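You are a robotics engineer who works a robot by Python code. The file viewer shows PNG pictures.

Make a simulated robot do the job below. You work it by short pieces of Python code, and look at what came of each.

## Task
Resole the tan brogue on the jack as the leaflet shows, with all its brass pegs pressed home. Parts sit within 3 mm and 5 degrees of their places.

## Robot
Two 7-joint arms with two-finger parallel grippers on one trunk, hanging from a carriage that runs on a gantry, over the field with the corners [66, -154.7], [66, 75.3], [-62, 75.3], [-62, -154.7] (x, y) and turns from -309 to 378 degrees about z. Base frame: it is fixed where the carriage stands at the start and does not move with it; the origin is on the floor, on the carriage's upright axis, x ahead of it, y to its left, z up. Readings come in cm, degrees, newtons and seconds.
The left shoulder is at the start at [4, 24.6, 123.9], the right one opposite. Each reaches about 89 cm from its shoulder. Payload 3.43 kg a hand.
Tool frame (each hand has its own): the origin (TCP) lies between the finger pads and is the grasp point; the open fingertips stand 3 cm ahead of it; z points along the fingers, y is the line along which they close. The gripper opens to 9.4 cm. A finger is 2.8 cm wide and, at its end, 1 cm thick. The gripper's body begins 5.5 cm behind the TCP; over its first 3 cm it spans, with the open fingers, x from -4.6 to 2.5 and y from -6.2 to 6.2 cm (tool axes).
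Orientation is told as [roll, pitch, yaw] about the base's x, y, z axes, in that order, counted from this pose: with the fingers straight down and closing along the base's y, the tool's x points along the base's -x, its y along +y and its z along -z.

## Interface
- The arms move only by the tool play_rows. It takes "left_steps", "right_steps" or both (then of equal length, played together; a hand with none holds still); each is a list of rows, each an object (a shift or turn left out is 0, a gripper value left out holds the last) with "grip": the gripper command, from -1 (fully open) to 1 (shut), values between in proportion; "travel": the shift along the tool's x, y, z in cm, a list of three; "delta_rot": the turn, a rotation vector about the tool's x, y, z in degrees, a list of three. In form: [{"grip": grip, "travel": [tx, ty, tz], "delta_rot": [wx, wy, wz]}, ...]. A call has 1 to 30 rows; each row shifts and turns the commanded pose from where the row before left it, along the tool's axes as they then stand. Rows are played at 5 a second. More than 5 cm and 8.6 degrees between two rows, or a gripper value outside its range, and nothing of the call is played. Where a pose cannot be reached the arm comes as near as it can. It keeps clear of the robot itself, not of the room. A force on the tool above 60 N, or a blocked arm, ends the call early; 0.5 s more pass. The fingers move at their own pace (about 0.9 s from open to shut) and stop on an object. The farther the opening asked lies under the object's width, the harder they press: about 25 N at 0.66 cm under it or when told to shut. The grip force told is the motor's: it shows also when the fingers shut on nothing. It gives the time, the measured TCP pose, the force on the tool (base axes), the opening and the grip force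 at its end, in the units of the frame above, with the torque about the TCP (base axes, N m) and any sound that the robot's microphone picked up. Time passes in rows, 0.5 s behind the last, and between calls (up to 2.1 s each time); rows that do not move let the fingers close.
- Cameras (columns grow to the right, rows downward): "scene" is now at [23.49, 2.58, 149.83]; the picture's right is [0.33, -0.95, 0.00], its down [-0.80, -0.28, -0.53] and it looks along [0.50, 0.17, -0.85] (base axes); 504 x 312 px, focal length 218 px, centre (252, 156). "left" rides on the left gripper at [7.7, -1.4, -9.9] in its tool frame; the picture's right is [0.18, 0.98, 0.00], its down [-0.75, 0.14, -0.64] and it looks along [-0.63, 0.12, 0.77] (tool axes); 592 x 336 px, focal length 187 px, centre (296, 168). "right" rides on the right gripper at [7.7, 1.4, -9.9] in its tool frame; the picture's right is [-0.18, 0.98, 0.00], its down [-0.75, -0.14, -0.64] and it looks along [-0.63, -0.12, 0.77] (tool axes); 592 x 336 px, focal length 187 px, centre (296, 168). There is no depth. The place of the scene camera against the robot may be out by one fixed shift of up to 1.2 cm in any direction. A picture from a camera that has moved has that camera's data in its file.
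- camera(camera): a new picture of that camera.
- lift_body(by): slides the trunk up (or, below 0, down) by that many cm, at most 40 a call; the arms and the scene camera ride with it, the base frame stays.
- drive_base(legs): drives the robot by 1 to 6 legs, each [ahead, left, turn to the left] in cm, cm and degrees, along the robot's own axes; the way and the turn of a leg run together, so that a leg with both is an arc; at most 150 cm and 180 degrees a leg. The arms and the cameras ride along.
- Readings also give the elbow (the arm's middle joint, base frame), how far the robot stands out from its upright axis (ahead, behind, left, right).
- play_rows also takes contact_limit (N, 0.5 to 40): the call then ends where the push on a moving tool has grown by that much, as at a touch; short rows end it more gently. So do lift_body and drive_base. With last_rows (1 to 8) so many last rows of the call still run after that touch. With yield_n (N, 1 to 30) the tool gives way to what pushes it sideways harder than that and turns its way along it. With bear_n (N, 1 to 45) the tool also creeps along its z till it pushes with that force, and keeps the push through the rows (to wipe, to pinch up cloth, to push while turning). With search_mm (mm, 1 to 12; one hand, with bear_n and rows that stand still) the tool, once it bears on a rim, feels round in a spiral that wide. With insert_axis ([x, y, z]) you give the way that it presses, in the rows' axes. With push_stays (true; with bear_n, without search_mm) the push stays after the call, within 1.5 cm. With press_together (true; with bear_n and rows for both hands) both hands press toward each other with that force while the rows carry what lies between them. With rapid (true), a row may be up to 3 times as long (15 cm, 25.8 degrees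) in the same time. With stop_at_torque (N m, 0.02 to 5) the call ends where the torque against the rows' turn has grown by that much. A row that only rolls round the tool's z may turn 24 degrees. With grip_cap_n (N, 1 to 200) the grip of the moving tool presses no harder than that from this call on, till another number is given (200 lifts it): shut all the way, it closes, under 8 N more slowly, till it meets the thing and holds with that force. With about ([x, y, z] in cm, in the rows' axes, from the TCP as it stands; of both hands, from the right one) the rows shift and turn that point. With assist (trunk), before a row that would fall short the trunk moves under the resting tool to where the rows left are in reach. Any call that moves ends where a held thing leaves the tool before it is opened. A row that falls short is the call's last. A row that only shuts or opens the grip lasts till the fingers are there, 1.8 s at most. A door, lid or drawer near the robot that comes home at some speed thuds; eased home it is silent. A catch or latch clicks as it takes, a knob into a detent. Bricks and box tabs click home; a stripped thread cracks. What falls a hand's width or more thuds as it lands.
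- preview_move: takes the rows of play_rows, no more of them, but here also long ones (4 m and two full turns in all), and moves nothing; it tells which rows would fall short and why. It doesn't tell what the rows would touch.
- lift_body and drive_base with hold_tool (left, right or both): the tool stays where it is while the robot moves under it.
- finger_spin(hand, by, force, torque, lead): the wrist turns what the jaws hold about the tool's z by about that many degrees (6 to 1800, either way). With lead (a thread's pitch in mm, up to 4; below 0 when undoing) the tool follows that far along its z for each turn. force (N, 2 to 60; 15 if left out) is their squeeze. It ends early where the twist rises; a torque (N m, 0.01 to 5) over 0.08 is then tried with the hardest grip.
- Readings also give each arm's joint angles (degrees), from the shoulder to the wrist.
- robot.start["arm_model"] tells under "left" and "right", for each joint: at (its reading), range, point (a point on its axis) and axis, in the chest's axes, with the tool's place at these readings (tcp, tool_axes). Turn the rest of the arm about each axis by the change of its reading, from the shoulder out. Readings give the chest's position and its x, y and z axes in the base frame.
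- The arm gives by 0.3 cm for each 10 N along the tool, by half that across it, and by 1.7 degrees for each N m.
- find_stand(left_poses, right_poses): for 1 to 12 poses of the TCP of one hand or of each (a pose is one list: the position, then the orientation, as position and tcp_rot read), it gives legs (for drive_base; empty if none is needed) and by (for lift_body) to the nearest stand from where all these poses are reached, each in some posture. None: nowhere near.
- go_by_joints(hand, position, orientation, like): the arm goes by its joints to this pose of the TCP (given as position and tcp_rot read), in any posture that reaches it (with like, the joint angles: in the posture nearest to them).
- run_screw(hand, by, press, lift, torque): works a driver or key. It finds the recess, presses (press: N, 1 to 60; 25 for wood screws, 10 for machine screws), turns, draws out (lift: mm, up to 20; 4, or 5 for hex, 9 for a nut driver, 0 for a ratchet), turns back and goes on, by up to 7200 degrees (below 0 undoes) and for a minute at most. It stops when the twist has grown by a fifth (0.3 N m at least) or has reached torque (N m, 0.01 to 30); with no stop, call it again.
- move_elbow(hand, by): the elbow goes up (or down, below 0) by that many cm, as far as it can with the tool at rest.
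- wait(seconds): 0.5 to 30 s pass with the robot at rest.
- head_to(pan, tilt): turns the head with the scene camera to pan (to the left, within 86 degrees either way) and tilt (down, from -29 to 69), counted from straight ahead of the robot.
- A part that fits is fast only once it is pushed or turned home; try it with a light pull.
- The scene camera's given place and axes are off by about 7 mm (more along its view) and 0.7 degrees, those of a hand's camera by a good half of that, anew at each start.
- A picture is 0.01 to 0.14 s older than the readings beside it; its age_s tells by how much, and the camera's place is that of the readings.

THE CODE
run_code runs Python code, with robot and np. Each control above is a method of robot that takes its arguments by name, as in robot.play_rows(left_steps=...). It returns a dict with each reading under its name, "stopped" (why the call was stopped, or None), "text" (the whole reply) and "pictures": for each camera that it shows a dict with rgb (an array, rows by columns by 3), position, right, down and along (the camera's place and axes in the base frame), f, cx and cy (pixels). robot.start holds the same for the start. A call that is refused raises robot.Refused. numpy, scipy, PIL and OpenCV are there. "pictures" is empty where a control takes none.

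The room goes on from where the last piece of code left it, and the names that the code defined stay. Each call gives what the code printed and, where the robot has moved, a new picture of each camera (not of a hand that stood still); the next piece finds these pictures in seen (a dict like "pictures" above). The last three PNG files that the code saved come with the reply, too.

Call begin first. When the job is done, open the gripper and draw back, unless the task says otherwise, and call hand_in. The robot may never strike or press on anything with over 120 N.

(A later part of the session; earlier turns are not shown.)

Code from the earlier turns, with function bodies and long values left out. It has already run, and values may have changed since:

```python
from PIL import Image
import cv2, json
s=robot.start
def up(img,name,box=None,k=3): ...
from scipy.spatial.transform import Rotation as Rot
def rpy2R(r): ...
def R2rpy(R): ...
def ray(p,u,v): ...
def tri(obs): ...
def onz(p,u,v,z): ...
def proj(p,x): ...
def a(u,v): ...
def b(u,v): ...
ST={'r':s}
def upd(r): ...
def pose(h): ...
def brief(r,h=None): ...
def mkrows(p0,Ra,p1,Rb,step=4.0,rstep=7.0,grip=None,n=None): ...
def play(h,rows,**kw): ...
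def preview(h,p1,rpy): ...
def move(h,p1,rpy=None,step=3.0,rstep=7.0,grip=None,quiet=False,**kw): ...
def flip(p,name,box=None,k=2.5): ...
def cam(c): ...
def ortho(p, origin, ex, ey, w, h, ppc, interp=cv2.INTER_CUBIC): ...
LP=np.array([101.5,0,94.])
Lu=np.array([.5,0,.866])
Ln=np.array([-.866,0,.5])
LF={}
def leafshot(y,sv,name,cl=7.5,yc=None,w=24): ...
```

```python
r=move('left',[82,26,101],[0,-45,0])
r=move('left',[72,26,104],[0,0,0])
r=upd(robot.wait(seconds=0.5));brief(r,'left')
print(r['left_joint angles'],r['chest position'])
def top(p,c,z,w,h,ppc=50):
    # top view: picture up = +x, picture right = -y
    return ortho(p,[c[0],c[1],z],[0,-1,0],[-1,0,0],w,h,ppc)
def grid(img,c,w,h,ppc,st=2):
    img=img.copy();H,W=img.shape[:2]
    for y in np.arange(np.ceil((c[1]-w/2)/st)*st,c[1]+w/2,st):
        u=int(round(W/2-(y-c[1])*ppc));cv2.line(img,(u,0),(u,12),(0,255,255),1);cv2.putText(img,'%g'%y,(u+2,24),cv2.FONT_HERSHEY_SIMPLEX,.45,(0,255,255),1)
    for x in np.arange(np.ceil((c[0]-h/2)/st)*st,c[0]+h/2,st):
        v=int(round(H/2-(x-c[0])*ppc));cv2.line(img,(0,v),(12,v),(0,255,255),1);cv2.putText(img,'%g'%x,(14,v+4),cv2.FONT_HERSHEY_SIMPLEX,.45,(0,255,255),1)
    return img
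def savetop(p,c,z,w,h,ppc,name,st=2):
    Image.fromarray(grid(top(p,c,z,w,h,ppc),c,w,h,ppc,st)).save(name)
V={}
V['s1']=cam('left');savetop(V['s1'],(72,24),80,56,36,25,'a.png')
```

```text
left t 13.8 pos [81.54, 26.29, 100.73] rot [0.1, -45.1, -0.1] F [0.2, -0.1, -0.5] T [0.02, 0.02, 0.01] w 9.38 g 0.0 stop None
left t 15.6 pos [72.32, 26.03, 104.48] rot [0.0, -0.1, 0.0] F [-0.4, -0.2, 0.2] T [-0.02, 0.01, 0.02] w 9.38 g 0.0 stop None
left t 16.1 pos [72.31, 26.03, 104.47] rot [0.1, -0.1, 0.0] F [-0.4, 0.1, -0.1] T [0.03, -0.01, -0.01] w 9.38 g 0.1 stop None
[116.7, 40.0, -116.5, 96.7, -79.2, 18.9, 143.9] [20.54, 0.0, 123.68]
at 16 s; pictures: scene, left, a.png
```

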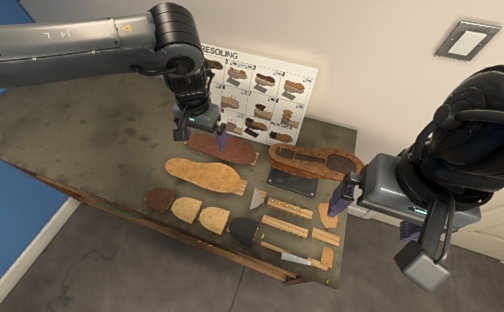

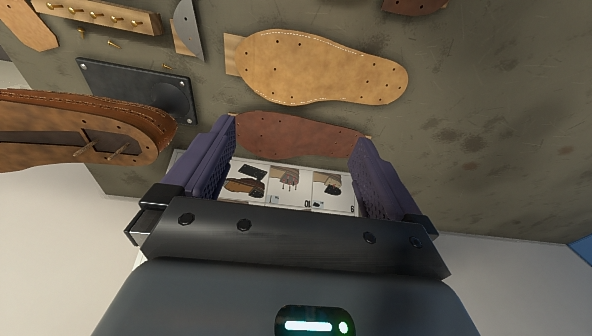

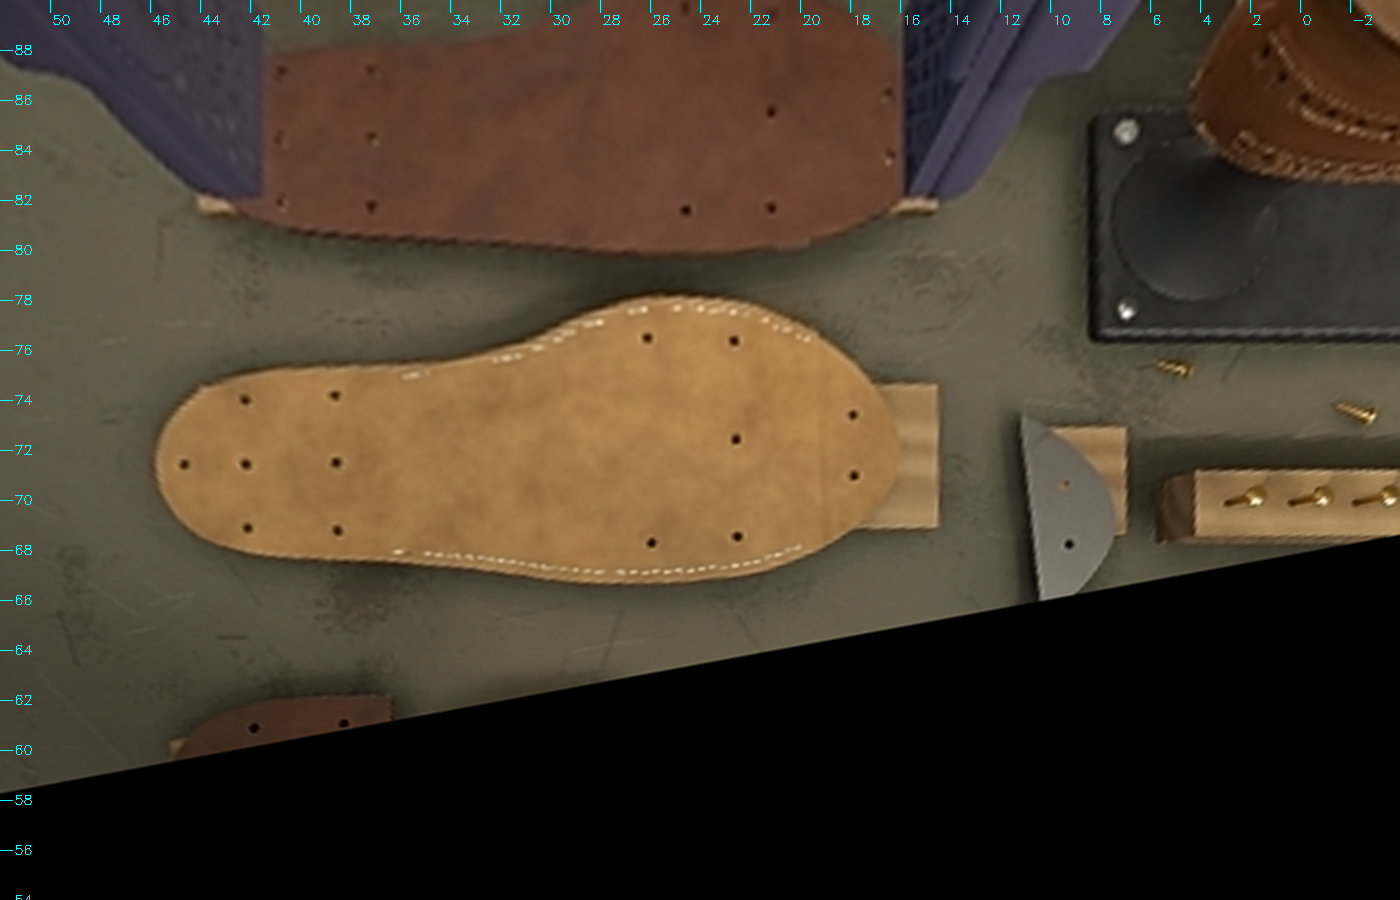

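```python
def rerr(Ra,Rb): return np.linalg.norm(Rot.from_matrix(Ra.T@Rb).as_rotvec(degrees=True))
def goto(h,p1,rpy=None,tol=0.04,rtol=0.25,it=3,quiet=False,**kw):
    p0,Ra=pose(h);Rb=Ra if rpy is None else (rpy2R(rpy) if np.ndim(rpy)==1 else rpy)
    r=move(h,p1,Rb,quiet=True,**kw)
    for i in range(it):
        if r['stopped']: break
        r=upd(robot.wait(seconds=0.5))
        p,Rm=pose(h)
        if np.linalg.norm(p-np.array(p1))<tol and rerr(Rm,Rb)<rtol: break
        if i<it-1 and np.linalg.norm(p-np.array(p1))<2.5: r=move(h,p1,Rb,quiet=True)
    if not quiet: brief(r,h)
    return r
r=goto('right',[55,-40,118],[0,0,0])
r=goto('left',[56,26,104],[0,0,0]);V['s2']=cam('left')
r=goto('left',[56,-4,104],[0,0,0]);V['s3']=cam('left')
print(r['left_joint angles'],r['chest position'])
savetop(V['s2'],(64,26),80,48,28,30,'a.png')
savetop(V['s3'],(64,-4),80,44,30,32,'b.png')
```

```text
right t 18.3 pos [58.03, -14.35, 119.29] rot [-0.1, 0.0, -0.2] F [-0.5, 0.5, 1.0] T [-0.01, 0.0, -0.03] w 9.42 g 0.1 stop None
left t 22.4 pos [56.06, 26.03, 103.99] rot [-0.4, 0.1, -0.1] F [-0.2, 0.3, 0.5] T [0.01, 0.01, 0.0] w 9.38 g 0.0 stop None
left t 25.1 pos [56.21, 21.58, 103.95] rot [-0.3, 0.0, -0.2] F [1.0, -0.5, 0.6] T [0.02, 0.01, -0.01] w 9.38 g 0.0 stop None
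[114.0, 50.7, -103.2, 134.0, -83.3, 14.7, 172.6] [20.51, 0.02, 123.86]
at 25 s; pictures: scene, right, left, a.png, b.png
```

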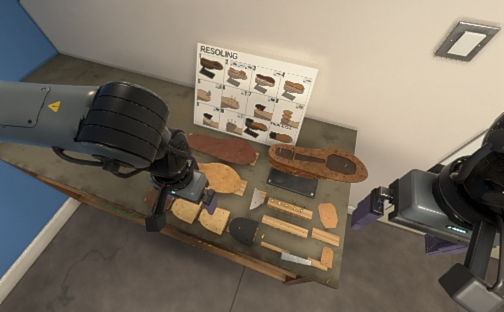

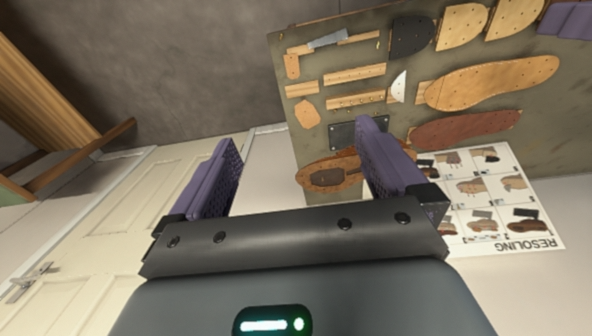

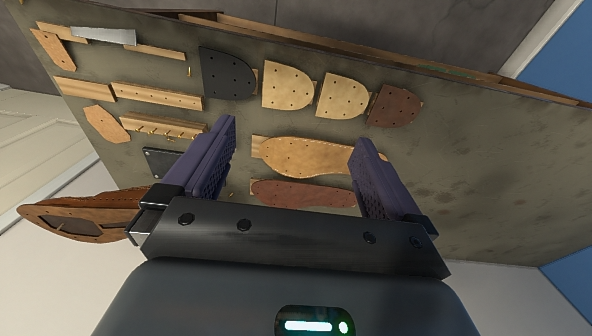

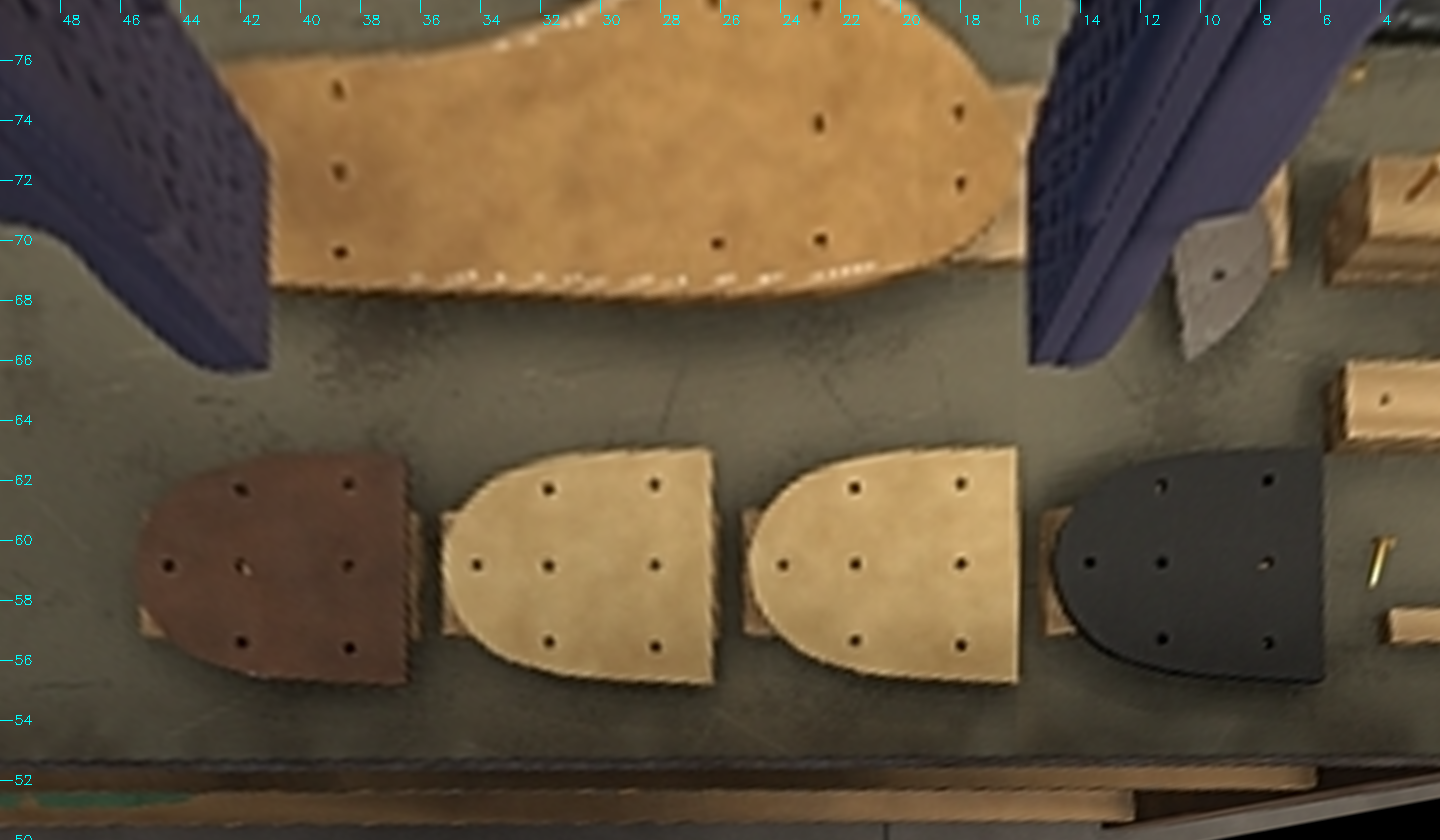

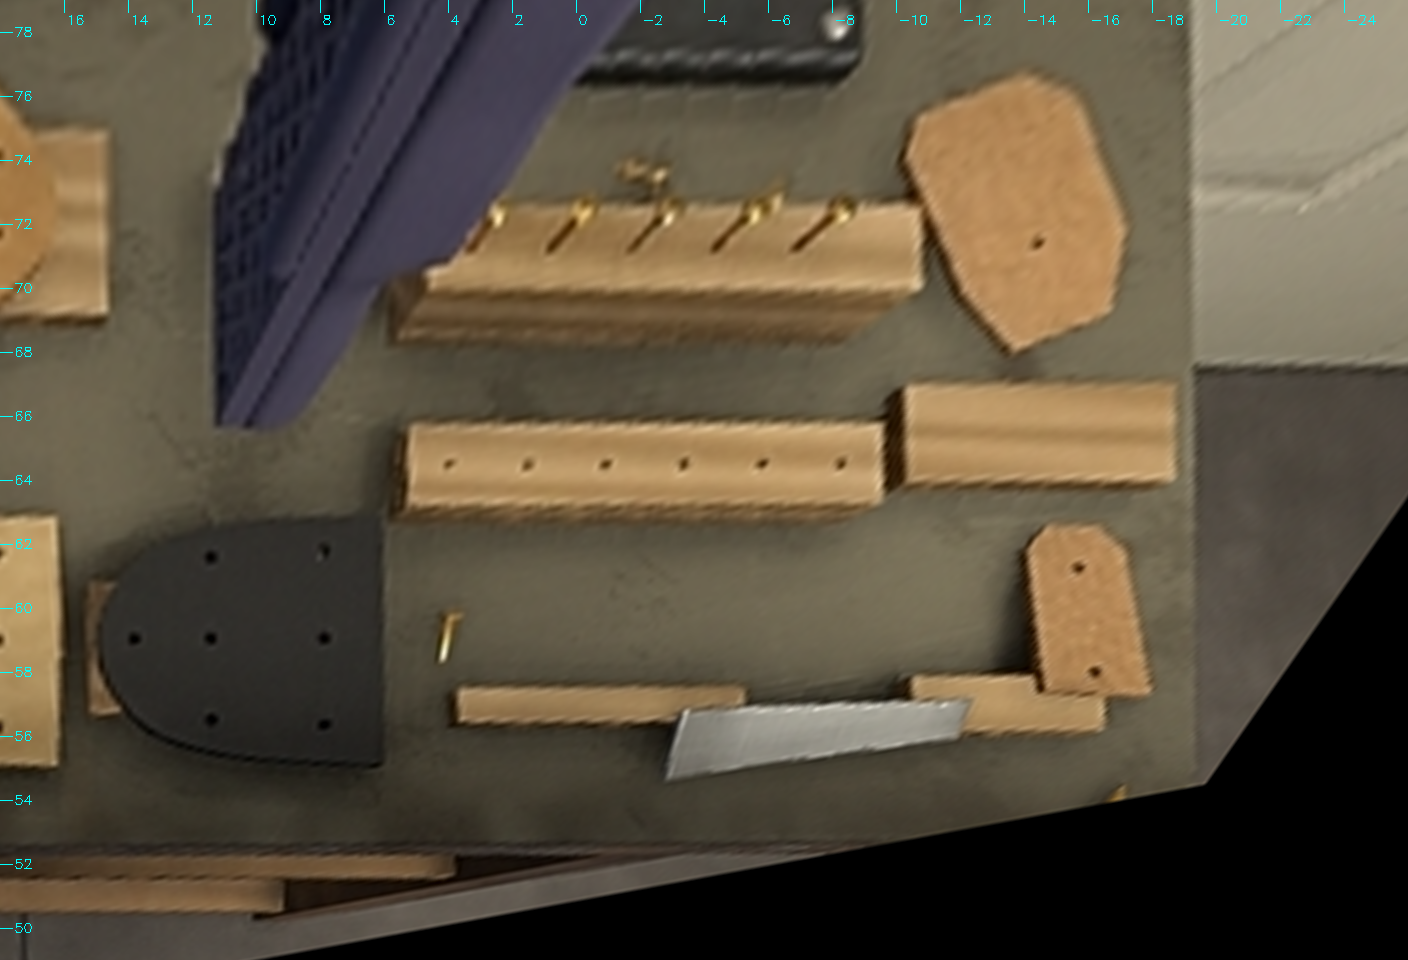

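```python
import time
from scipy.optimize import least_squares
AM=s['arm_model']
def fk(h,q,full=False):
    m=AM[h];T=np.eye(4);pts=[]
    for i in range(7):
        ax=np.array(m['axis'][i]);ax=ax/np.linalg.norm(ax);pt=np.array(m['point'][i])
        pts.append(T[:3,:3]@pt+T[:3,3])
        Rj=Rot.from_rotvec(ax*np.radians(q[i]-m['at'][i])).as_matrix()
        Tj=np.eye(4);Tj[:3,:3]=Rj;Tj[:3,3]=pt-Rj@pt;T=T@Tj
    p=T[:3,:3]@np.array(m['tcp'])+T[:3,3];R=T[:3,:3]@np.array(m['tool_axes']).T
    return (p,R,np.array(pts)) if full else (p,R)
def chest():
    r=ST['r'];return np.array(r['chest position']),np.array(r['chest axes']).T
for h in ['left','right']:
    c,C=chest();p,R=fk(h,ST['r'][h+'_joint angles']);print(c+C@p,R2rpy(C@R),ST['r'][h+'_position'],ST['r'][h+'_tcp_rot'],ST['r'][h+'_joint angles'])
def ik(h,p,R,q0=None,ch=None,wm=0.3):
    c,C=chest() if ch is None else ch
    pc=C.T@(np.array(p)-c);Rc=C.T@R
    rg=np.array(AM[h]['range']);mid=rg.mean(1);half=(rg[:,1]-rg[:,0])/2
    if q0 is None:q0=ST['r'][h+'_joint angles']
    q0=np.clip(q0,rg[:,0]+.5,rg[:,1]-.5)
    def f(q):
        a,b=fk(h,q)
        return np.r_[(a-pc)*3,Rot.from_matrix(b.T@Rc).as_rotvec(degrees=True),wm*((q-mid)/half)**4]
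    o=least_squares(f,q0,bounds=(rg[:,0],rg[:,1]),max_nfev=60)
    e=np.linalg.norm(o.fun[:6]);mar=np.min(np.minimum(o.x-rg[:,0],rg[:,1]-o.x))
    return o.x,e,mar
t=time.time()
for yaw in [0,-45,-90,-135,180,135,90]:
    q,e,m=ik('left',[70,0,100],rpy2R([0,0,yaw]));print(yaw,q.round(0),round(e,2),round(m))
print(time.time()-t)
print(preview('left',[56,-4,104],[0,0,0]))
print(preview('right',[55,-40,118],[0,0,0]))
```

```text
[ 56.11  21.61 104.06] [-0.25  0.   -0.  ] [56.21, 21.58, 103.95] [-0.3, 0.0, -0.2] [114.0, 50.7, -103.2, 134.0, -83.3, 14.7, 172.6]
[ 57.86 -14.3  119.37] [-0.04 -0.   -0.15] [58.03, -14.35, 119.3] [-0.1, 0.0, -0.2] [169.4, 16.1, -145.6, 124.4, -31.8, 51.3, -172.9]
0 [ 109.    6. -112.   87.  -71.   20.  171.] 0.0 1
-45 [ 113.    4. -118.   88.  -65.   24.  129.] 0.0 19
-90 [ 114.    4. -119.   89.  -63.   25.   85.] 0.0 21
-135 [ 114.    4. -119.   89.  -63.   25.   40.] 0.0 21
180 [ 114.    4. -119.   89.  -63.   25.   -5.] 0.0 21
135 [  25.  -13.  -25.  101.    0. -115.  163.] 16.92 0
90 [  25.  -13.  -25.  101.    0. -115.  118.] 16.92 0
0.695690393447876
left hand would fall short: row 1, 2, 3, 4, 5, 6, 7 (row 1: joint 5, 7 at its end (1 is at the shoulder); short by 3.5 cm and 0.0 degrees; another posture of the arm reaches the last pose; with assist the robot looks for a place from which the rows are in reach)
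right hand would fall short: row 1, 2, 3, 4, 5, 6, 7 (row 1: joint 1, 3, 7 at its end (1 is at the shoulder); short by 3.5 cm and 0.0 degrees; another posture of the arm reaches the last pose; with assist the robot looks for a place from which the rows are in reach)
at 25 s; pictures: scene
```

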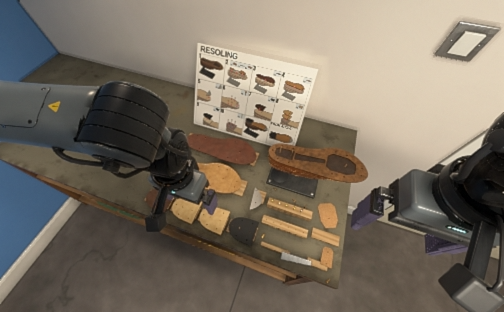

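```python
r=upd(robot.head_to(pan=-70,tilt=45));p=cam('scene');up(p['rgb'],'a.png',k=2)
r=upd(robot.head_to(pan=70,tilt=45));p=cam('scene');up(p['rgb'],'b.png',k=2)
r=upd(robot.head_to(pan=0,tilt=55))
print(preview('right',[55,-14.3,119],[0,0,-70]))
print(preview('right',[52,-45,118],[0,0,-70]))
```

```text
every row is in reach
right hand would fall short: row 7, 8, 9, 10 (row 7: joint 1, 5 at its end (1 is at the shoulder); short by 2.4 cm and 5.0 degrees; another posture of the arm reaches the last pose; with assist the robot looks for a place from which the rows are in reach)
at 32 s; pictures: scene, a.png, b.png
```

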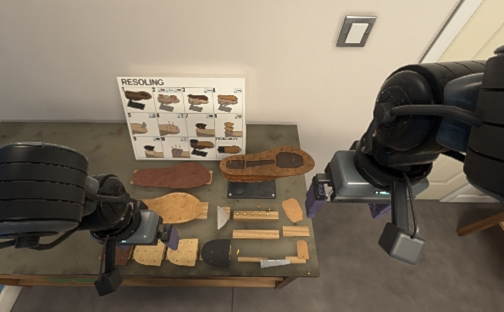

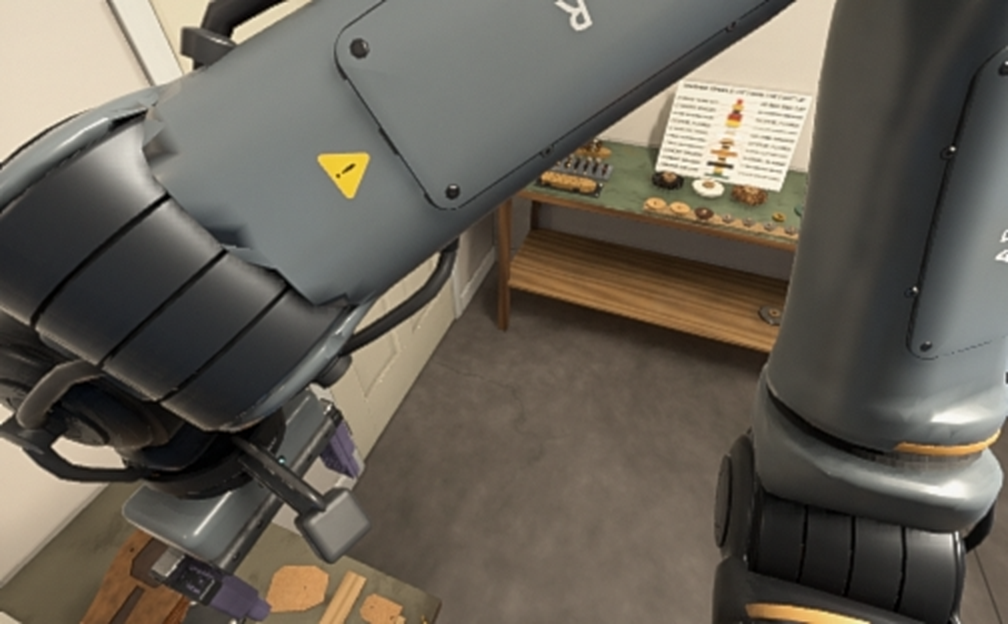

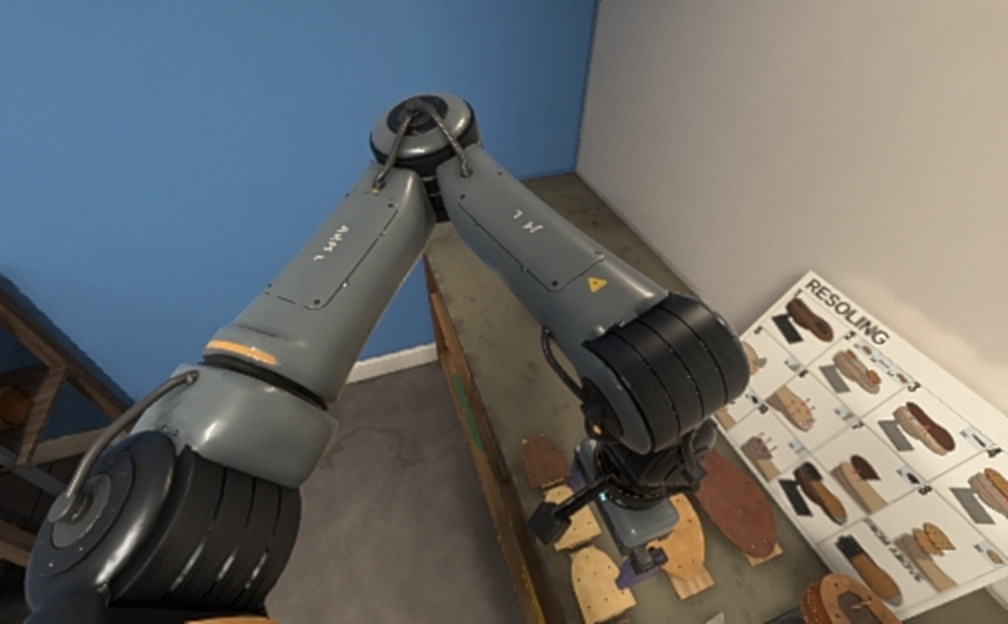

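```python
class Short(Exception): pass
def go(h,p1,rpy=None,**kw):
    p0,Ra=pose(h);Rb=Ra if rpy is None else (rpy2R(rpy) if np.ndim(rpy)==1 else rpy)
    t=preview(h,p1,Rb)
    if 'every row is in reach' not in t: raise Short(t)
    return goto(h,p1,Rb,**kw)
r=go('right',[58,-20,115],[0,0,-70],it=1)
r=go('right',[58,-50,104],[0,0,-70],it=1)
print(r['right_joint angles'])
r=go('left',[62,18,108],[0,0,-90],it=1)
print(r['left_joint angles'])
r=go('left',[62,-8,102],[0,0,-90])
print(r['left_joint angles'])
V['s4']=cam('left')
savetop(V['s4'],(64,-8),79,28,28,36,'a.png')
```

```text
right t 34.5 pos [57.83, -19.79, 115.06] rot [0.2, 0.2, -70.0] F [0.7, -0.1, -0.3] T [0.02, 0.0, -0.01] w 9.42 g 0.1 stop None
Traceback (most recent call last):
  File "code13", line 9, in <module>
    r=go('right',[58,-50,104],[0,0,-70],it=1)
  File "code13", line 6, in go
    if 'every row is in reach' not in t: raise Short(t)
                                         ^^^^^^^^^^^^^^
Short: right hand would fall short: row 7, 8, 9 (row 7: joint 3, 5 at its end (1 is at the shoulder); short by 3.1 cm and 0.0 degrees; another posture of the arm reaches the last pose; with assist the robot looks for a place from which the rows are in reach)
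at 34 s; pictures: scene, right
```

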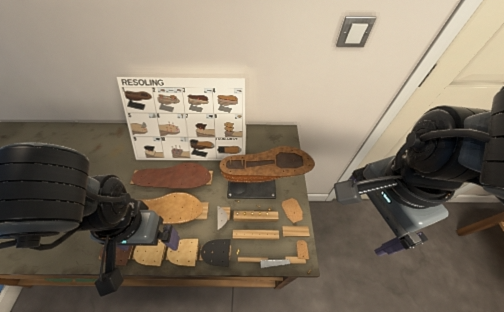

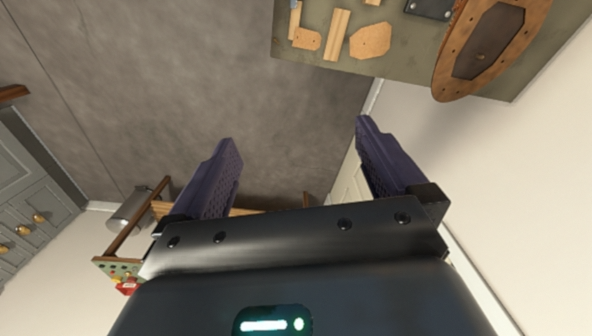

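```python
def ikbest(h,p,R,ch,seeds=None):
    best=None
    for q0 in seeds or [[100,20,-100,90,-50,20,0],[40,30,-20,90,0,-40,0],[70,60,-70,90,-50,-10,0]]:
        for j7 in (-90,90):
            q0=list(q0);q0[6]=j7
            q,e,m=ik(h,p,R,q0,ch)
            if e<0.3 and (best is None or m>best[2]): best=(q,e,m)
    return best
for cz in [124,135,145]:
  for cy in [0,-18]:
    ch=(np.array([20.5,cy,cz]),np.eye(3));print('chest',ch[0])
    for p in [(59,40,83),(59,-15,83),(82,-15,100),(82,5,100),(85,30,83)]:
        b_=ikbest('left',p,rpy2R([0,0,-90]),ch)
        print('  ',p,None if b_ is None else (b_[0].round(0),round(b_[2])))
```

```text
chest [ 20.5   0.  124. ]
   (59, 40, 83) (array([  82.,   71., -107.,  109.,  -67.,  -10.,   36.]), 17)
   (59, -15, 83) (array([  20.,  -17.,  -54.,   81.,   23., -107.,  -57.]), 6)
   (82, -15, 100) None
   (82, 5, 100) (array([ 108.,   -2., -127.,   56.,  -67.,   35.,   60.]), 17)
   (85, 30, 83) (array([ 49.,   8.,   9.,  41., -58., -92., -44.]), 23)
chest [ 20.5 -18.  124. ]
   (59, 40, 83) (array([ 74.,  80., -98.,  85., -66.,  -1.,   5.]), 18)
   (59, -15, 83) (array([  90.,   11., -117.,  103.,  -63.,   -6.,   91.]), 21)
   (82, -15, 100) (array([ 107.,   -6., -128.,   53.,  -67.,   37.,   60.]), 17)
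   (82, 5, 100) (array([ 110.,   21., -127.,   68.,  -69.,   28.,   47.]), 15)
   (85, 30, 83) (array([ 55.,  21.,  11.,  27., -31., -84., -82.]), 25)
chest [ 20.5   0.  135. ]
   (59, 40, 83) (array([ 56.,  64., -92.,  94., -58., -17.,  26.]), 26)
   (59, -15, 83) (array([ 18., -17., -43.,  64., -24., -89., -20.]), 6)
   (82, -15, 100) None
   (82, 5, 100) (array([  93.,   -3., -122.,   46.,  -67.,   24.,   54.]), 17)
   (85, 30, 83) (array([ 47.,   7.,  -0.,  28., -18., -74., -78.]), 26)
chest [ 20.5 -18.  135. ]
   (59, 40, 83) (array([ 58.,  70., -97.,  72., -52.,   1.,   3.]), 32)
   (59, -15, 83) (array([  70.,   11., -112.,   87.,  -63.,  -18.,   75.]), 21)
   (82, -15, 100) (array([  92.,   -7., -123.,   42.,  -67.,   26.,   54.]), 16)
   (82, 5, 100) (array([  95.,   21., -120.,   62.,  -67.,   17.,   43.]), 17)
   (85, 30, 83) None
chest [ 20.5   0.  145. ]
   (59, 40, 83) (array([ 43.,  54., -87.,  76., -48., -17.,  15.]), 36)
   (59, -15, 83) (array([ 28., -20., -51.,  36., -25., -66., -13.]), 3)
   (82, -15, 100) None
   (82, 5, 100) (array([ 58.,  -7., -28.,  23., -63., -68.,  -9.]), 16)
   (85, 30, 83) None
chest [ 20.5 -18.  145. ]
   (59, 40, 83) (array([ 48.,  56., -97.,  50., -42.,   7.,  -1.]), 42)
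   (59, -15, 83) (array([ 15.,   5., -39.,  69., -49., -73.,  -5.]), 28)
   (82, -15, 100) (array([ 56.,  -9., -22.,  26., -55., -74., -16.]), 14)
   (82, 5, 100) (array([ 40.,   2.,   6.,  51., -55., -92., -41.]), 23)
   (85, 30, 83) None
at 34 s; pictures: none, as the robot has not moved
```

```python
r=upd(robot.lift_body(by=11));r=upd(robot.drive_base(legs=[[6,-25,0]]));brief(r);print(r['chest position'],r['chest axes'])
r=upd(robot.head_to(pan=25,tilt=58))
r=go('left',[64,-4,112],[0,0,-90],it=1)
print(r['left_joint angles'])
r=go('left',[64,-12,100],[0,0,-90])
print(r['left_joint angles'],r['chest position'])
V['s4']=cam('left')
savetop(V['s4'],(64,-10),79,24,28,40,'a.png')
```

```text
left t 38.3 pos [62.07, -2.65, 114.9] rot [-0.3, 0.1, 0.2] F [0.1, -0.2, -0.4] T [0.01, -0.01, -0.04] w 9.38 g 0.0 stop None
right t 38.3 pos [63.77, -43.98, 126.01] rot [0.1, 0.2, -70.1] F [0.1, -0.4, -0.5] T [0.0, -0.03, 0.01] w 9.42 g 0.1 stop None
[26.68, -24.49, 134.96] [[1.0, 0.0022, 0.0], [-0.0022, 1.0, 0.0], [0.0, 0.0, 1.0]]
left t 43.7 pos [63.82, -3.84, 112.22] rot [-0.1, 0.3, -90.0] F [-0.6, 0.2, 0.1] T [-0.04, 0.02, 0.03] w 9.38 g 0.2 stop None
[123.1, 43.3, -121.2, 130.6, -69.3, 13.2, 83.1]
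left t 47.6 pos [63.95, -11.97, 99.96] rot [0.0, -0.2, -90.0] F [-0.1, -0.7, -0.1] T [0.0, -0.01, 0.01] w 9.38 g 0.0 stop None
[103.5, 26.2, -123.1, 120.3, -60.4, -2.5, 89.7] [26.66, -24.53, 135.09]
at 48 s; pictures: scene, right, left, a.png
```

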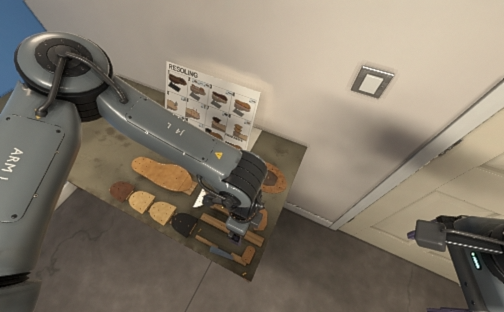

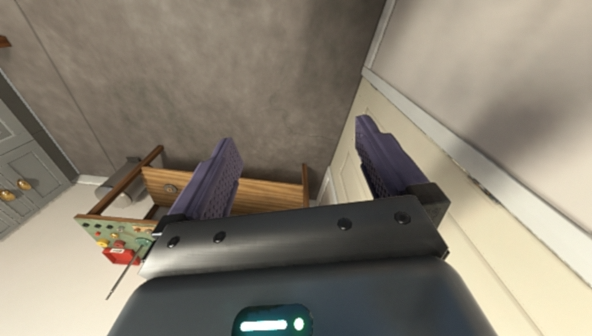

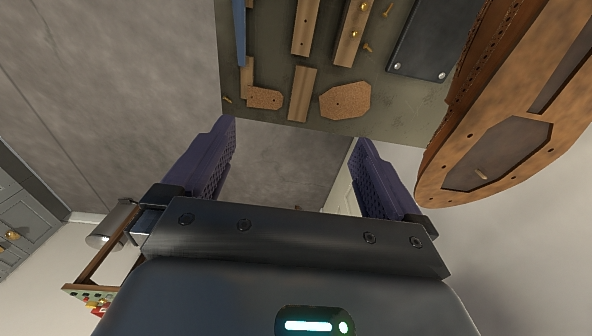

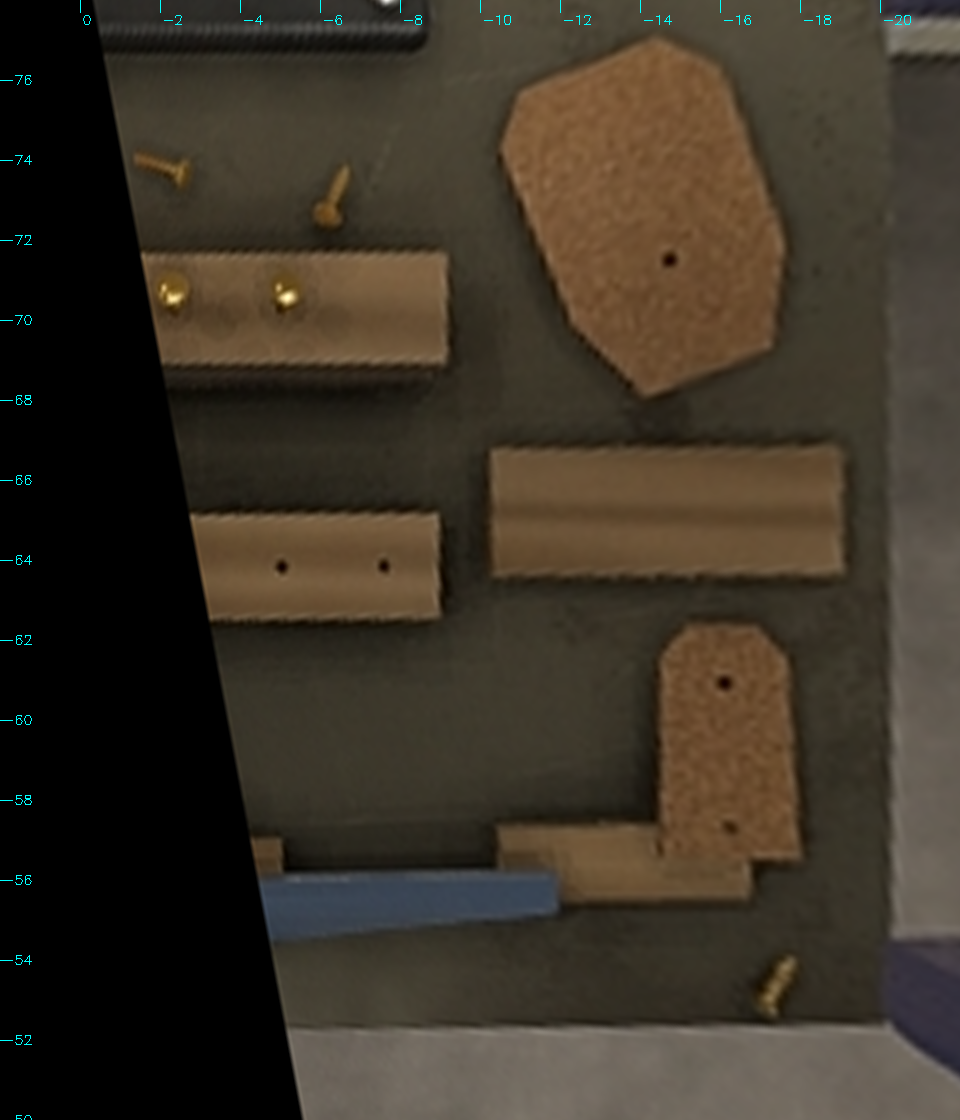

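```python
def Rt(yaw,tilt=0,roll=0): return rpy2R([roll,tilt,yaw])
CAMOFF={'left':np.array([7.7,-1.4,-9.9]),'right':np.array([7.7,1.4,-9.9])}
def shot(name,h='left'):
    r=robot.camera(camera=h);p=r['pictures'][h]
    p=dict(p);p['tcp'],p['R']=pose(h);p['hand']=h;V[name]=p;return p
def look(name,target,yaw,tilt,dist=22,ang=12,h='left',**kw):
    # camera 'dist' from target, target 'ang' degrees off tool z toward the fingers
    R=Rt(yaw,tilt);d=R@np.array([-np.sin(np.radians(ang)),0.1*(1 if h=='left' else -1),np.cos(np.radians(ang))]);d/=np.linalg.norm(d)
    t=np.array(target,float)-d*dist-R@CAMOFF[h]
    r=go(h,t,R,it=1,quiet=True,**kw);print(name,r[h+'_position'],r[h+'_tcp_rot'],r[h+'_joint angles'],r['stopped'])
    return shot(name,h)
r=robot.camera(camera='left');print(r.keys());print(r['text'])
look('c1',(63,-12,79),-90,12,24)
look('c2',(63,0,79),-90,12,26)
look('c3',(62,20,79),-90,12,26)
look('c4',(66,36,79),-90,12,28)
look('c5',(66,30,79),-30,12,28)
look('c6',(62,14,79),-30,-5,26)
print(V['c1']['position'],V['c1']['tcp']+V['c1']['R']@CAMOFF['left'])
def mosaic(names,fn,cols=2,k=1):
    ims=[V[n]['rgb'] if isinstance(n,str) else n for n in names]
    while len(ims)%cols: ims.append(np.zeros_like(ims[0]))
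    im=np.vstack([np.hstack(ims[i:i+cols]) for i in range(0,len(ims),cols)])
    up(im,fn,k=k)
mosaic(['c1','c2','c3','c4','c5','c6'],'a.png')
```

```text
dict_keys(['stopped', 'text', 'taken', 'pictures'])
taken
c1 [61.77, -17.57, 91.27] [-0.1, 11.7, -89.9] [91.5, 3.7, -126.1, 104.3, -66.3, -4.8, 99.1] None
c2 [61.83, -5.5, 94.14] [-0.3, 12.2, -89.9] [97.0, 24.4, -128.8, 118.2, -67.3, -10.1, 90.5] None
c3 [60.96, 14.26, 93.61] [0.1, 12.4, -89.9] [92.7, 64.1, -124.7, 118.5, -70.5, -21.4, 53.4] None
c4 [64.34, 30.75, 95.38] [0.2, 11.9, -90.4] [100.5, 78.4, -126.3, 99.1, -67.7, -13.1, 19.5] None
c5 [70.41, 26.14, 95.78] [-0.1, 11.8, -29.9] [90.9, 60.3, -116.5, 80.1, -76.3, 2.8, 79.9] None
c6 [62.36, 12.55, 94.35] [-0.1, -4.6, -30.0] [84.1, 74.6, -111.5, 118.5, -61.8, -14.7, 100.0] None
[ 60.45 -12.02 102.72] [ 60.38 -12.04 102.53]
at 64 s; pictures: scene, left, a.png
```

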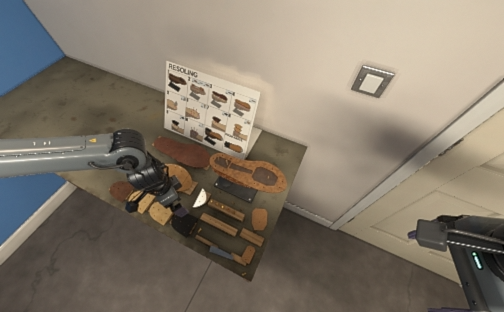

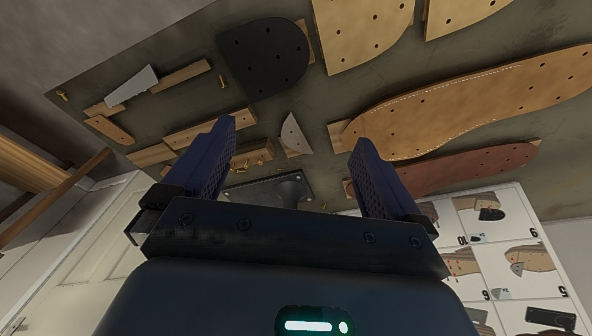

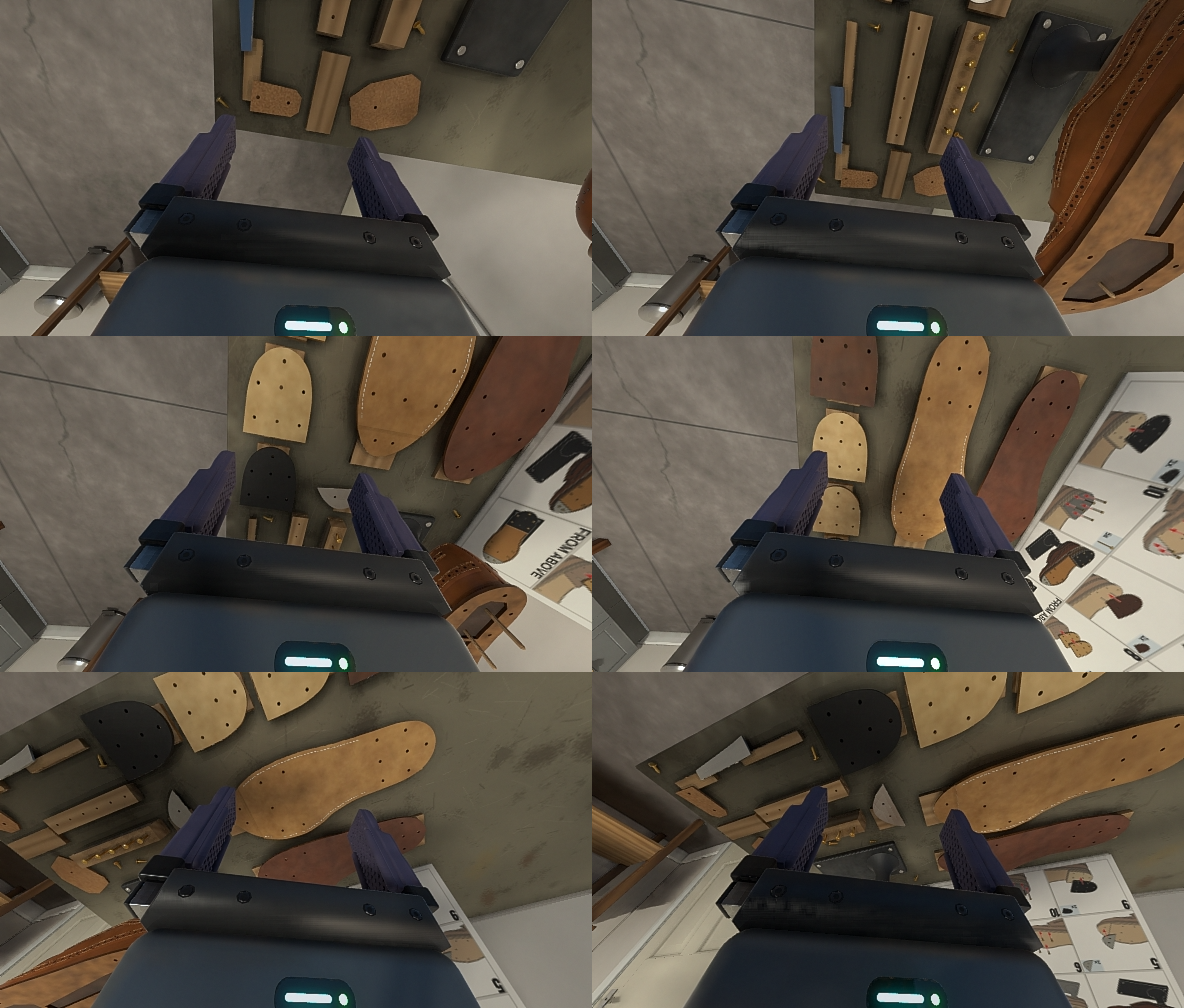

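```python
r=go('left',[62,20,100],Rt(-120,5),it=1,quiet=True)
look('c7',(62,28,79),-180,5,28)
look('c8',(62,14,79),-180,10,27)
look('c9',(62,-6,79),-180,10,27)
look('c10',(62,-10,79),-260,10,27)
look('c11',(62,6,79),-260,10,27)
look('c12',(64,24,79),-260,10,30)
mosaic(['c7','c8','c9','c10','c11','c12'],'a.png')
for n,p in V.items():
    if 'tcp' in p:
        Rc=np.array([p['right'],p['down'],p['along']]).T
        print(n,np.round(p['R'].T@(p['position']-p['tcp']),3).tolist(),np.round(Rot.from_matrix(p['R'].T@Rc).as_rotvec(degrees=True),2).tolist())
```

```text
c7 [58.52, 29.41, 96.33] [0.0, 5.0, -179.8] [89.6, 95.2, -112.3, 108.7, -63.4, -8.1, -78.4] None
c8 [57.15, 15.44, 94.87] [-0.4, 10.0, 179.8] [82.6, 88.0, -113.5, 128.6, -56.4, -24.9, -57.1] None
c9 [56.74, -5.04, 94.69] [0.2, 10.2, 179.9] [79.2, 45.9, -112.0, 134.0, -71.8, -36.1, -5.2] None
c10 [62.72, -4.73, 94.64] [0.0, 9.9, 100.0] [85.0, 51.3, -113.4, 121.8, -57.9, -14.3, -105.0] None
c11 [62.28, 11.28, 94.91] [0.1, 9.9, 100.1] [89.7, 75.3, -117.0, 117.5, -57.9, -5.7, -131.8] None
c12 [64.76, 28.58, 97.57] [0.0, 10.1, 99.9] [91.8, 83.8, -111.9, 93.6, -66.6, 8.5, -160.4] None
c1 [7.759, -1.328, -10.084] [-33.09, -27.58, 76.03]
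c2 [7.703, -1.433, -9.96] [-33.21, -27.53, 75.95]
c3 [7.823, -1.413, -9.914] [-33.37, -27.74, 75.96]
c4 [7.613, -1.513, -9.898] [-33.25, -27.74, 75.79]
c5 [7.66, -1.388, -10.002] [-33.14, -27.65, 75.98]
c6 [7.484, -1.4, -9.91] [-33.3, -27.58, 75.92]
c7 [7.642, -1.446, -9.841] [-33.24, -27.49, 75.91]
c8 [7.824, -1.28, -9.832] [-33.26, -27.63, 75.94]
c9 [7.772, -1.526, -9.956] [-33.11, -27.64, 75.98]
c10 [7.782, -1.394, -9.849] [-33.13, -27.46, 76.04]
c11 [7.994, -1.372, -9.926] [-33.13, -27.61, 76.2]
c12 [7.769, -1.416, -9.962] [-33.24, -27.55, 75.99]
at 82 s; pictures: scene, left, a.png
```

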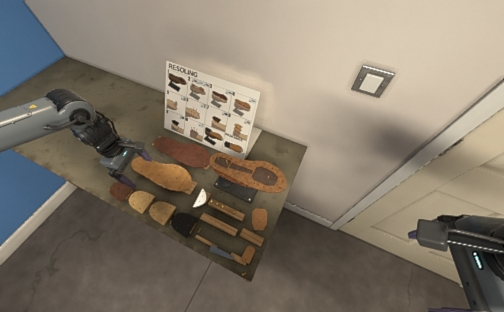

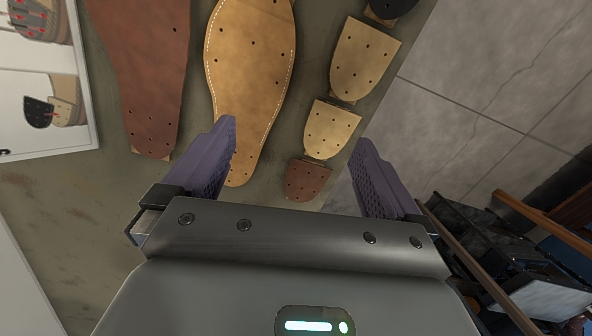

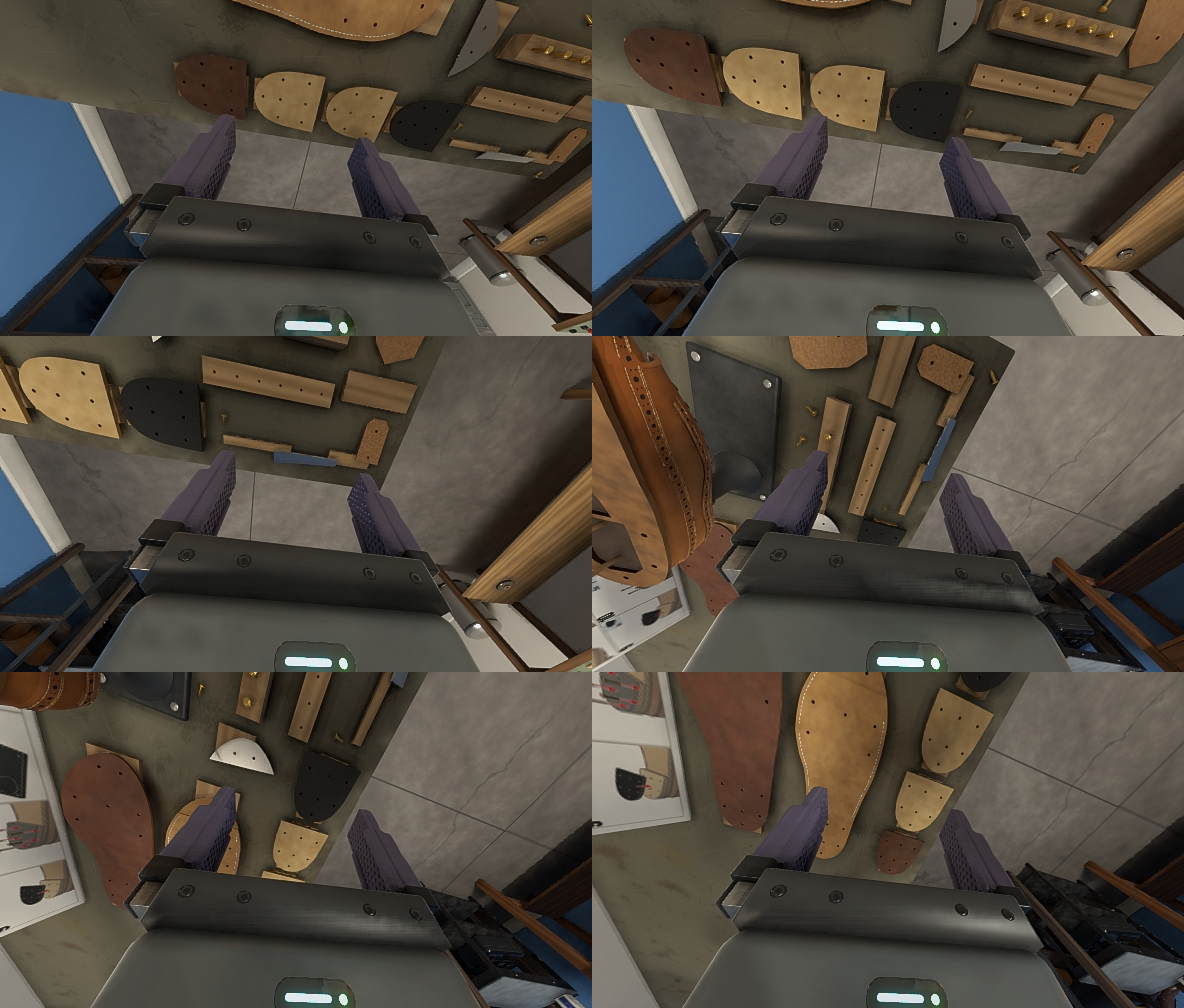

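```python
from scipy import ndimage as ndi
GM=np.zeros((336,592),np.uint8)
cv2.fillPoly(GM,[np.array([(238,110),(220,110),(195,130),(155,182),(120,235),(125,275),(80,336),(500,336),(455,275),(443,225),(415,180),(395,155),(372,133),(355,133),(344,165),(358,212),(220,195),(240,150)])],1)
def blobs(p,sig=1.2,th=0.05,mask=True):
    g=np.log(p['rgb'].astype(float).mean(2)+12)
    d=ndi.gaussian_filter(g,sig*2.2)-ndi.gaussian_filter(g,sig)
    mx=(d==ndi.maximum_filter(d,5))&(d>th)
    if mask: mx&=(GM==0)
    out=[]
    for v,u in zip(*np.nonzero(mx)):
        if u<4 or v<4 or u>587 or v>331: continue
        H=np.array([[d[v,u+1]+d[v,u-1]-2*d[v,u],(d[v+1,u+1]+d[v-1,u-1]-d[v+1,u-1]-d[v-1,u+1])/4],[0,d[v+1,u]+d[v-1,u]-2*d[v,u]]]);H[1,0]=H[0,1]
        ev=np.linalg.eigvalsh(H)
        if ev[1]>=0 or ev[0]/ev[1]>3.2: continue
        o=-np.linalg.solve(H,[(d[v,u+1]-d[v,u-1])/2,(d[v+1,u]-d[v-1,u])/2])
        if np.abs(o).max()>1: continue
        out.append((u+o[0]+.5,v+o[1]+.5,d[v,u]))
    return np.array(out)
BL={n:blobs(p) for n,p in V.items()}
seeds={}
def sd(name,view,x,y,z=80): seeds[name]=(view,proj(V[view],[x,y,z]))
def s1px(u,v): return 72+(450-v)/25,24+(700-u)/25
for i,(u,v) in enumerate([(184,464),(245,400),(246,464),(247,528),(335,395),(336,462),(337,530),(647,338),(651,543),(734,341),(736,439),(737,537),(853,415),(854,476)]): sd('out%d'%i,'s1',*s1px(u,v))
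for i,(u,v) in enumerate([(281,71),(281,138),(281,203),(371,69),(371,138),(371,207),(686,210),(771,111),(771,208),(887,96),(889,157)]): sd('mid%d'%i,'s1',*s1px(u,v))
sd('toe0','s1',*s1px(1069,545))
def s2px(u,v): return 64+(420-v)/30,26+(720-u)/30
for nm,pts in {'dk':[(168,566),(241,490),(241,566),(241,642),(349,485),(349,566),(349,648)],'ta':[(477,566),(548,489),(548,566),(548,642),(655,485),(655,566),(655,647)],'tb':[(783,566),(854,488),(854,564),(854,641),(961,484),(961,564),(961,645)],'bk':[(1090,563),(1161,486),(1161,563),(1161,639),(1268,481),(1268,563),(1268,643)]}.items():
    for i,(u,v) in enumerate(pts): sd(nm+str(i),'s2',*s2px(u,v))
def s3px(u,v): return 64+(480-v)/32,-4+(704-u)/32
for i,u in enumerate([449,528,606,684,762,841]): sd('rack%d'%i,'s3',*s3px(u,464))
sd('ff','s3',*s3px(1038,243));sd('hf0','s3',*s3px(1078,568));sd('hf1','s3',*s3px(1094,672))
PT={}
for nm,(vw,uv) in seeds.items():
    best=None
    for z in np.arange(77,86,0.1):
        X=onz(V[vw],uv[0],uv[1],z);sc=0
        for n,p in V.items():
            if (X-p['position'])@p['along']<3: continue
            d=np.linalg.norm(BL[n][:,:2]-proj(p,X),axis=1).min();sc+=np.exp(-(d/4)**2)
        if best is None or sc>best[0]: best=(sc,X)
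    PT[nm]=best[1]
print({k:v.round(1).tolist() for k,v in PT.items()})
```

```text
{'out0': [70.9, 43.1, 82.6], 'out1': [73.5, 41.3, 81.8], 'out2': [71.0, 41.0, 82.3], 'out3': [68.6, 40.9, 82.4], 'out4': [73.8, 37.9, 81.6], 'out5': [71.2, 37.9, 81.6], 'out6': [68.6, 37.8, 81.8], 'out7': [75.6, 26.0, 82.6], 'out8': [68.0, 25.8, 82.8], 'out9': [75.5, 22.8, 82.4], 'out10': [71.8, 22.7, 82.6], 'out11': [68.2, 22.7, 82.6], 'out12': [73.0, 18.2, 81.6], 'out13': [70.6, 18.2, 81.7], 'mid0': [86.4, 40.2, 81.1], 'mid1': [83.6, 40.0, 81.6], 'mid2': [81.1, 40.0, 81.6], 'mid3': [86.6, 36.8, 81.0], 'mid4': [83.7, 36.7, 81.3], 'mid5': [81.0, 36.6, 81.5], 'mid6': [80.4, 24.6, 82.4], 'mid7': [84.2, 21.4, 82.3], 'mid8': [80.5, 21.4, 82.3], 'mid9': [85.2, 16.9, 81.6], 'mid10': [82.9, 16.8, 81.5], 'toe0': [68.1, 9.6, 80.9], 'dk0': [58.4, 43.1, 82.2], 'dk1': [60.9, 41.0, 81.9], 'dk2': [58.5, 40.9, 82.1], 'dk3': [56.1, 40.9, 82.1], 'dk4': [61.0, 37.5, 82.1], 'dk5': [58.5, 37.6, 82.0], 'dk6': [56.0, 37.6, 81.8], 'ta0': [58.5, 33.6, 81.9], 'ta1': [61.0, 31.4, 81.8], 'ta2': [58.5, 31.3, 81.9], 'ta3': [56.1, 31.3, 81.9], 'ta4': [61.2, 28.0, 81.7], 'ta5': [58.5, 28.0, 81.9], 'ta6': [56.0, 28.0, 81.8], 'tb0': [58.7, 23.9, 81.5], 'tb1': [61.1, 21.7, 81.6], 'tb2': [58.7, 21.7, 81.6], 'tb3': [56.2, 21.7, 81.7], 'tb4': [61.2, 18.3, 81.6], 'tb5': [58.7, 18.3, 81.6], 'tb6': [56.1, 18.3, 81.5], 'bk0': [58.7, 14.2, 81.7], 'bk1': [61.2, 11.9, 81.6], 'bk2': [58.8, 11.9, 81.5], 'bk3': [56.3, 11.9, 81.5], 'bk4': [61.3, 8.5, 81.6], 'bk5': [58.8, 8.5, 81.5], 'bk6': [56.2, 8.5, 81.5], 'rack0': [63.8, 4.7, 81.5], 'rack1': [63.8, 2.3, 81.5], 'rack2': [63.8, -0.0, 81.5], 'rack3': [63.8, -2.3, 81.5], 'rack4': [63.8, -4.7, 81.4], 'rack5': [63.9, -7.2, 81.3], 'ff': [71.2, -14.1, 80.3], 'hf0': [61.1, -15.3, 80.4], 'hf1':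 [57.7, -15.2, 80.9]}
at 82 s; pictures: none, as the robot has not moved
```

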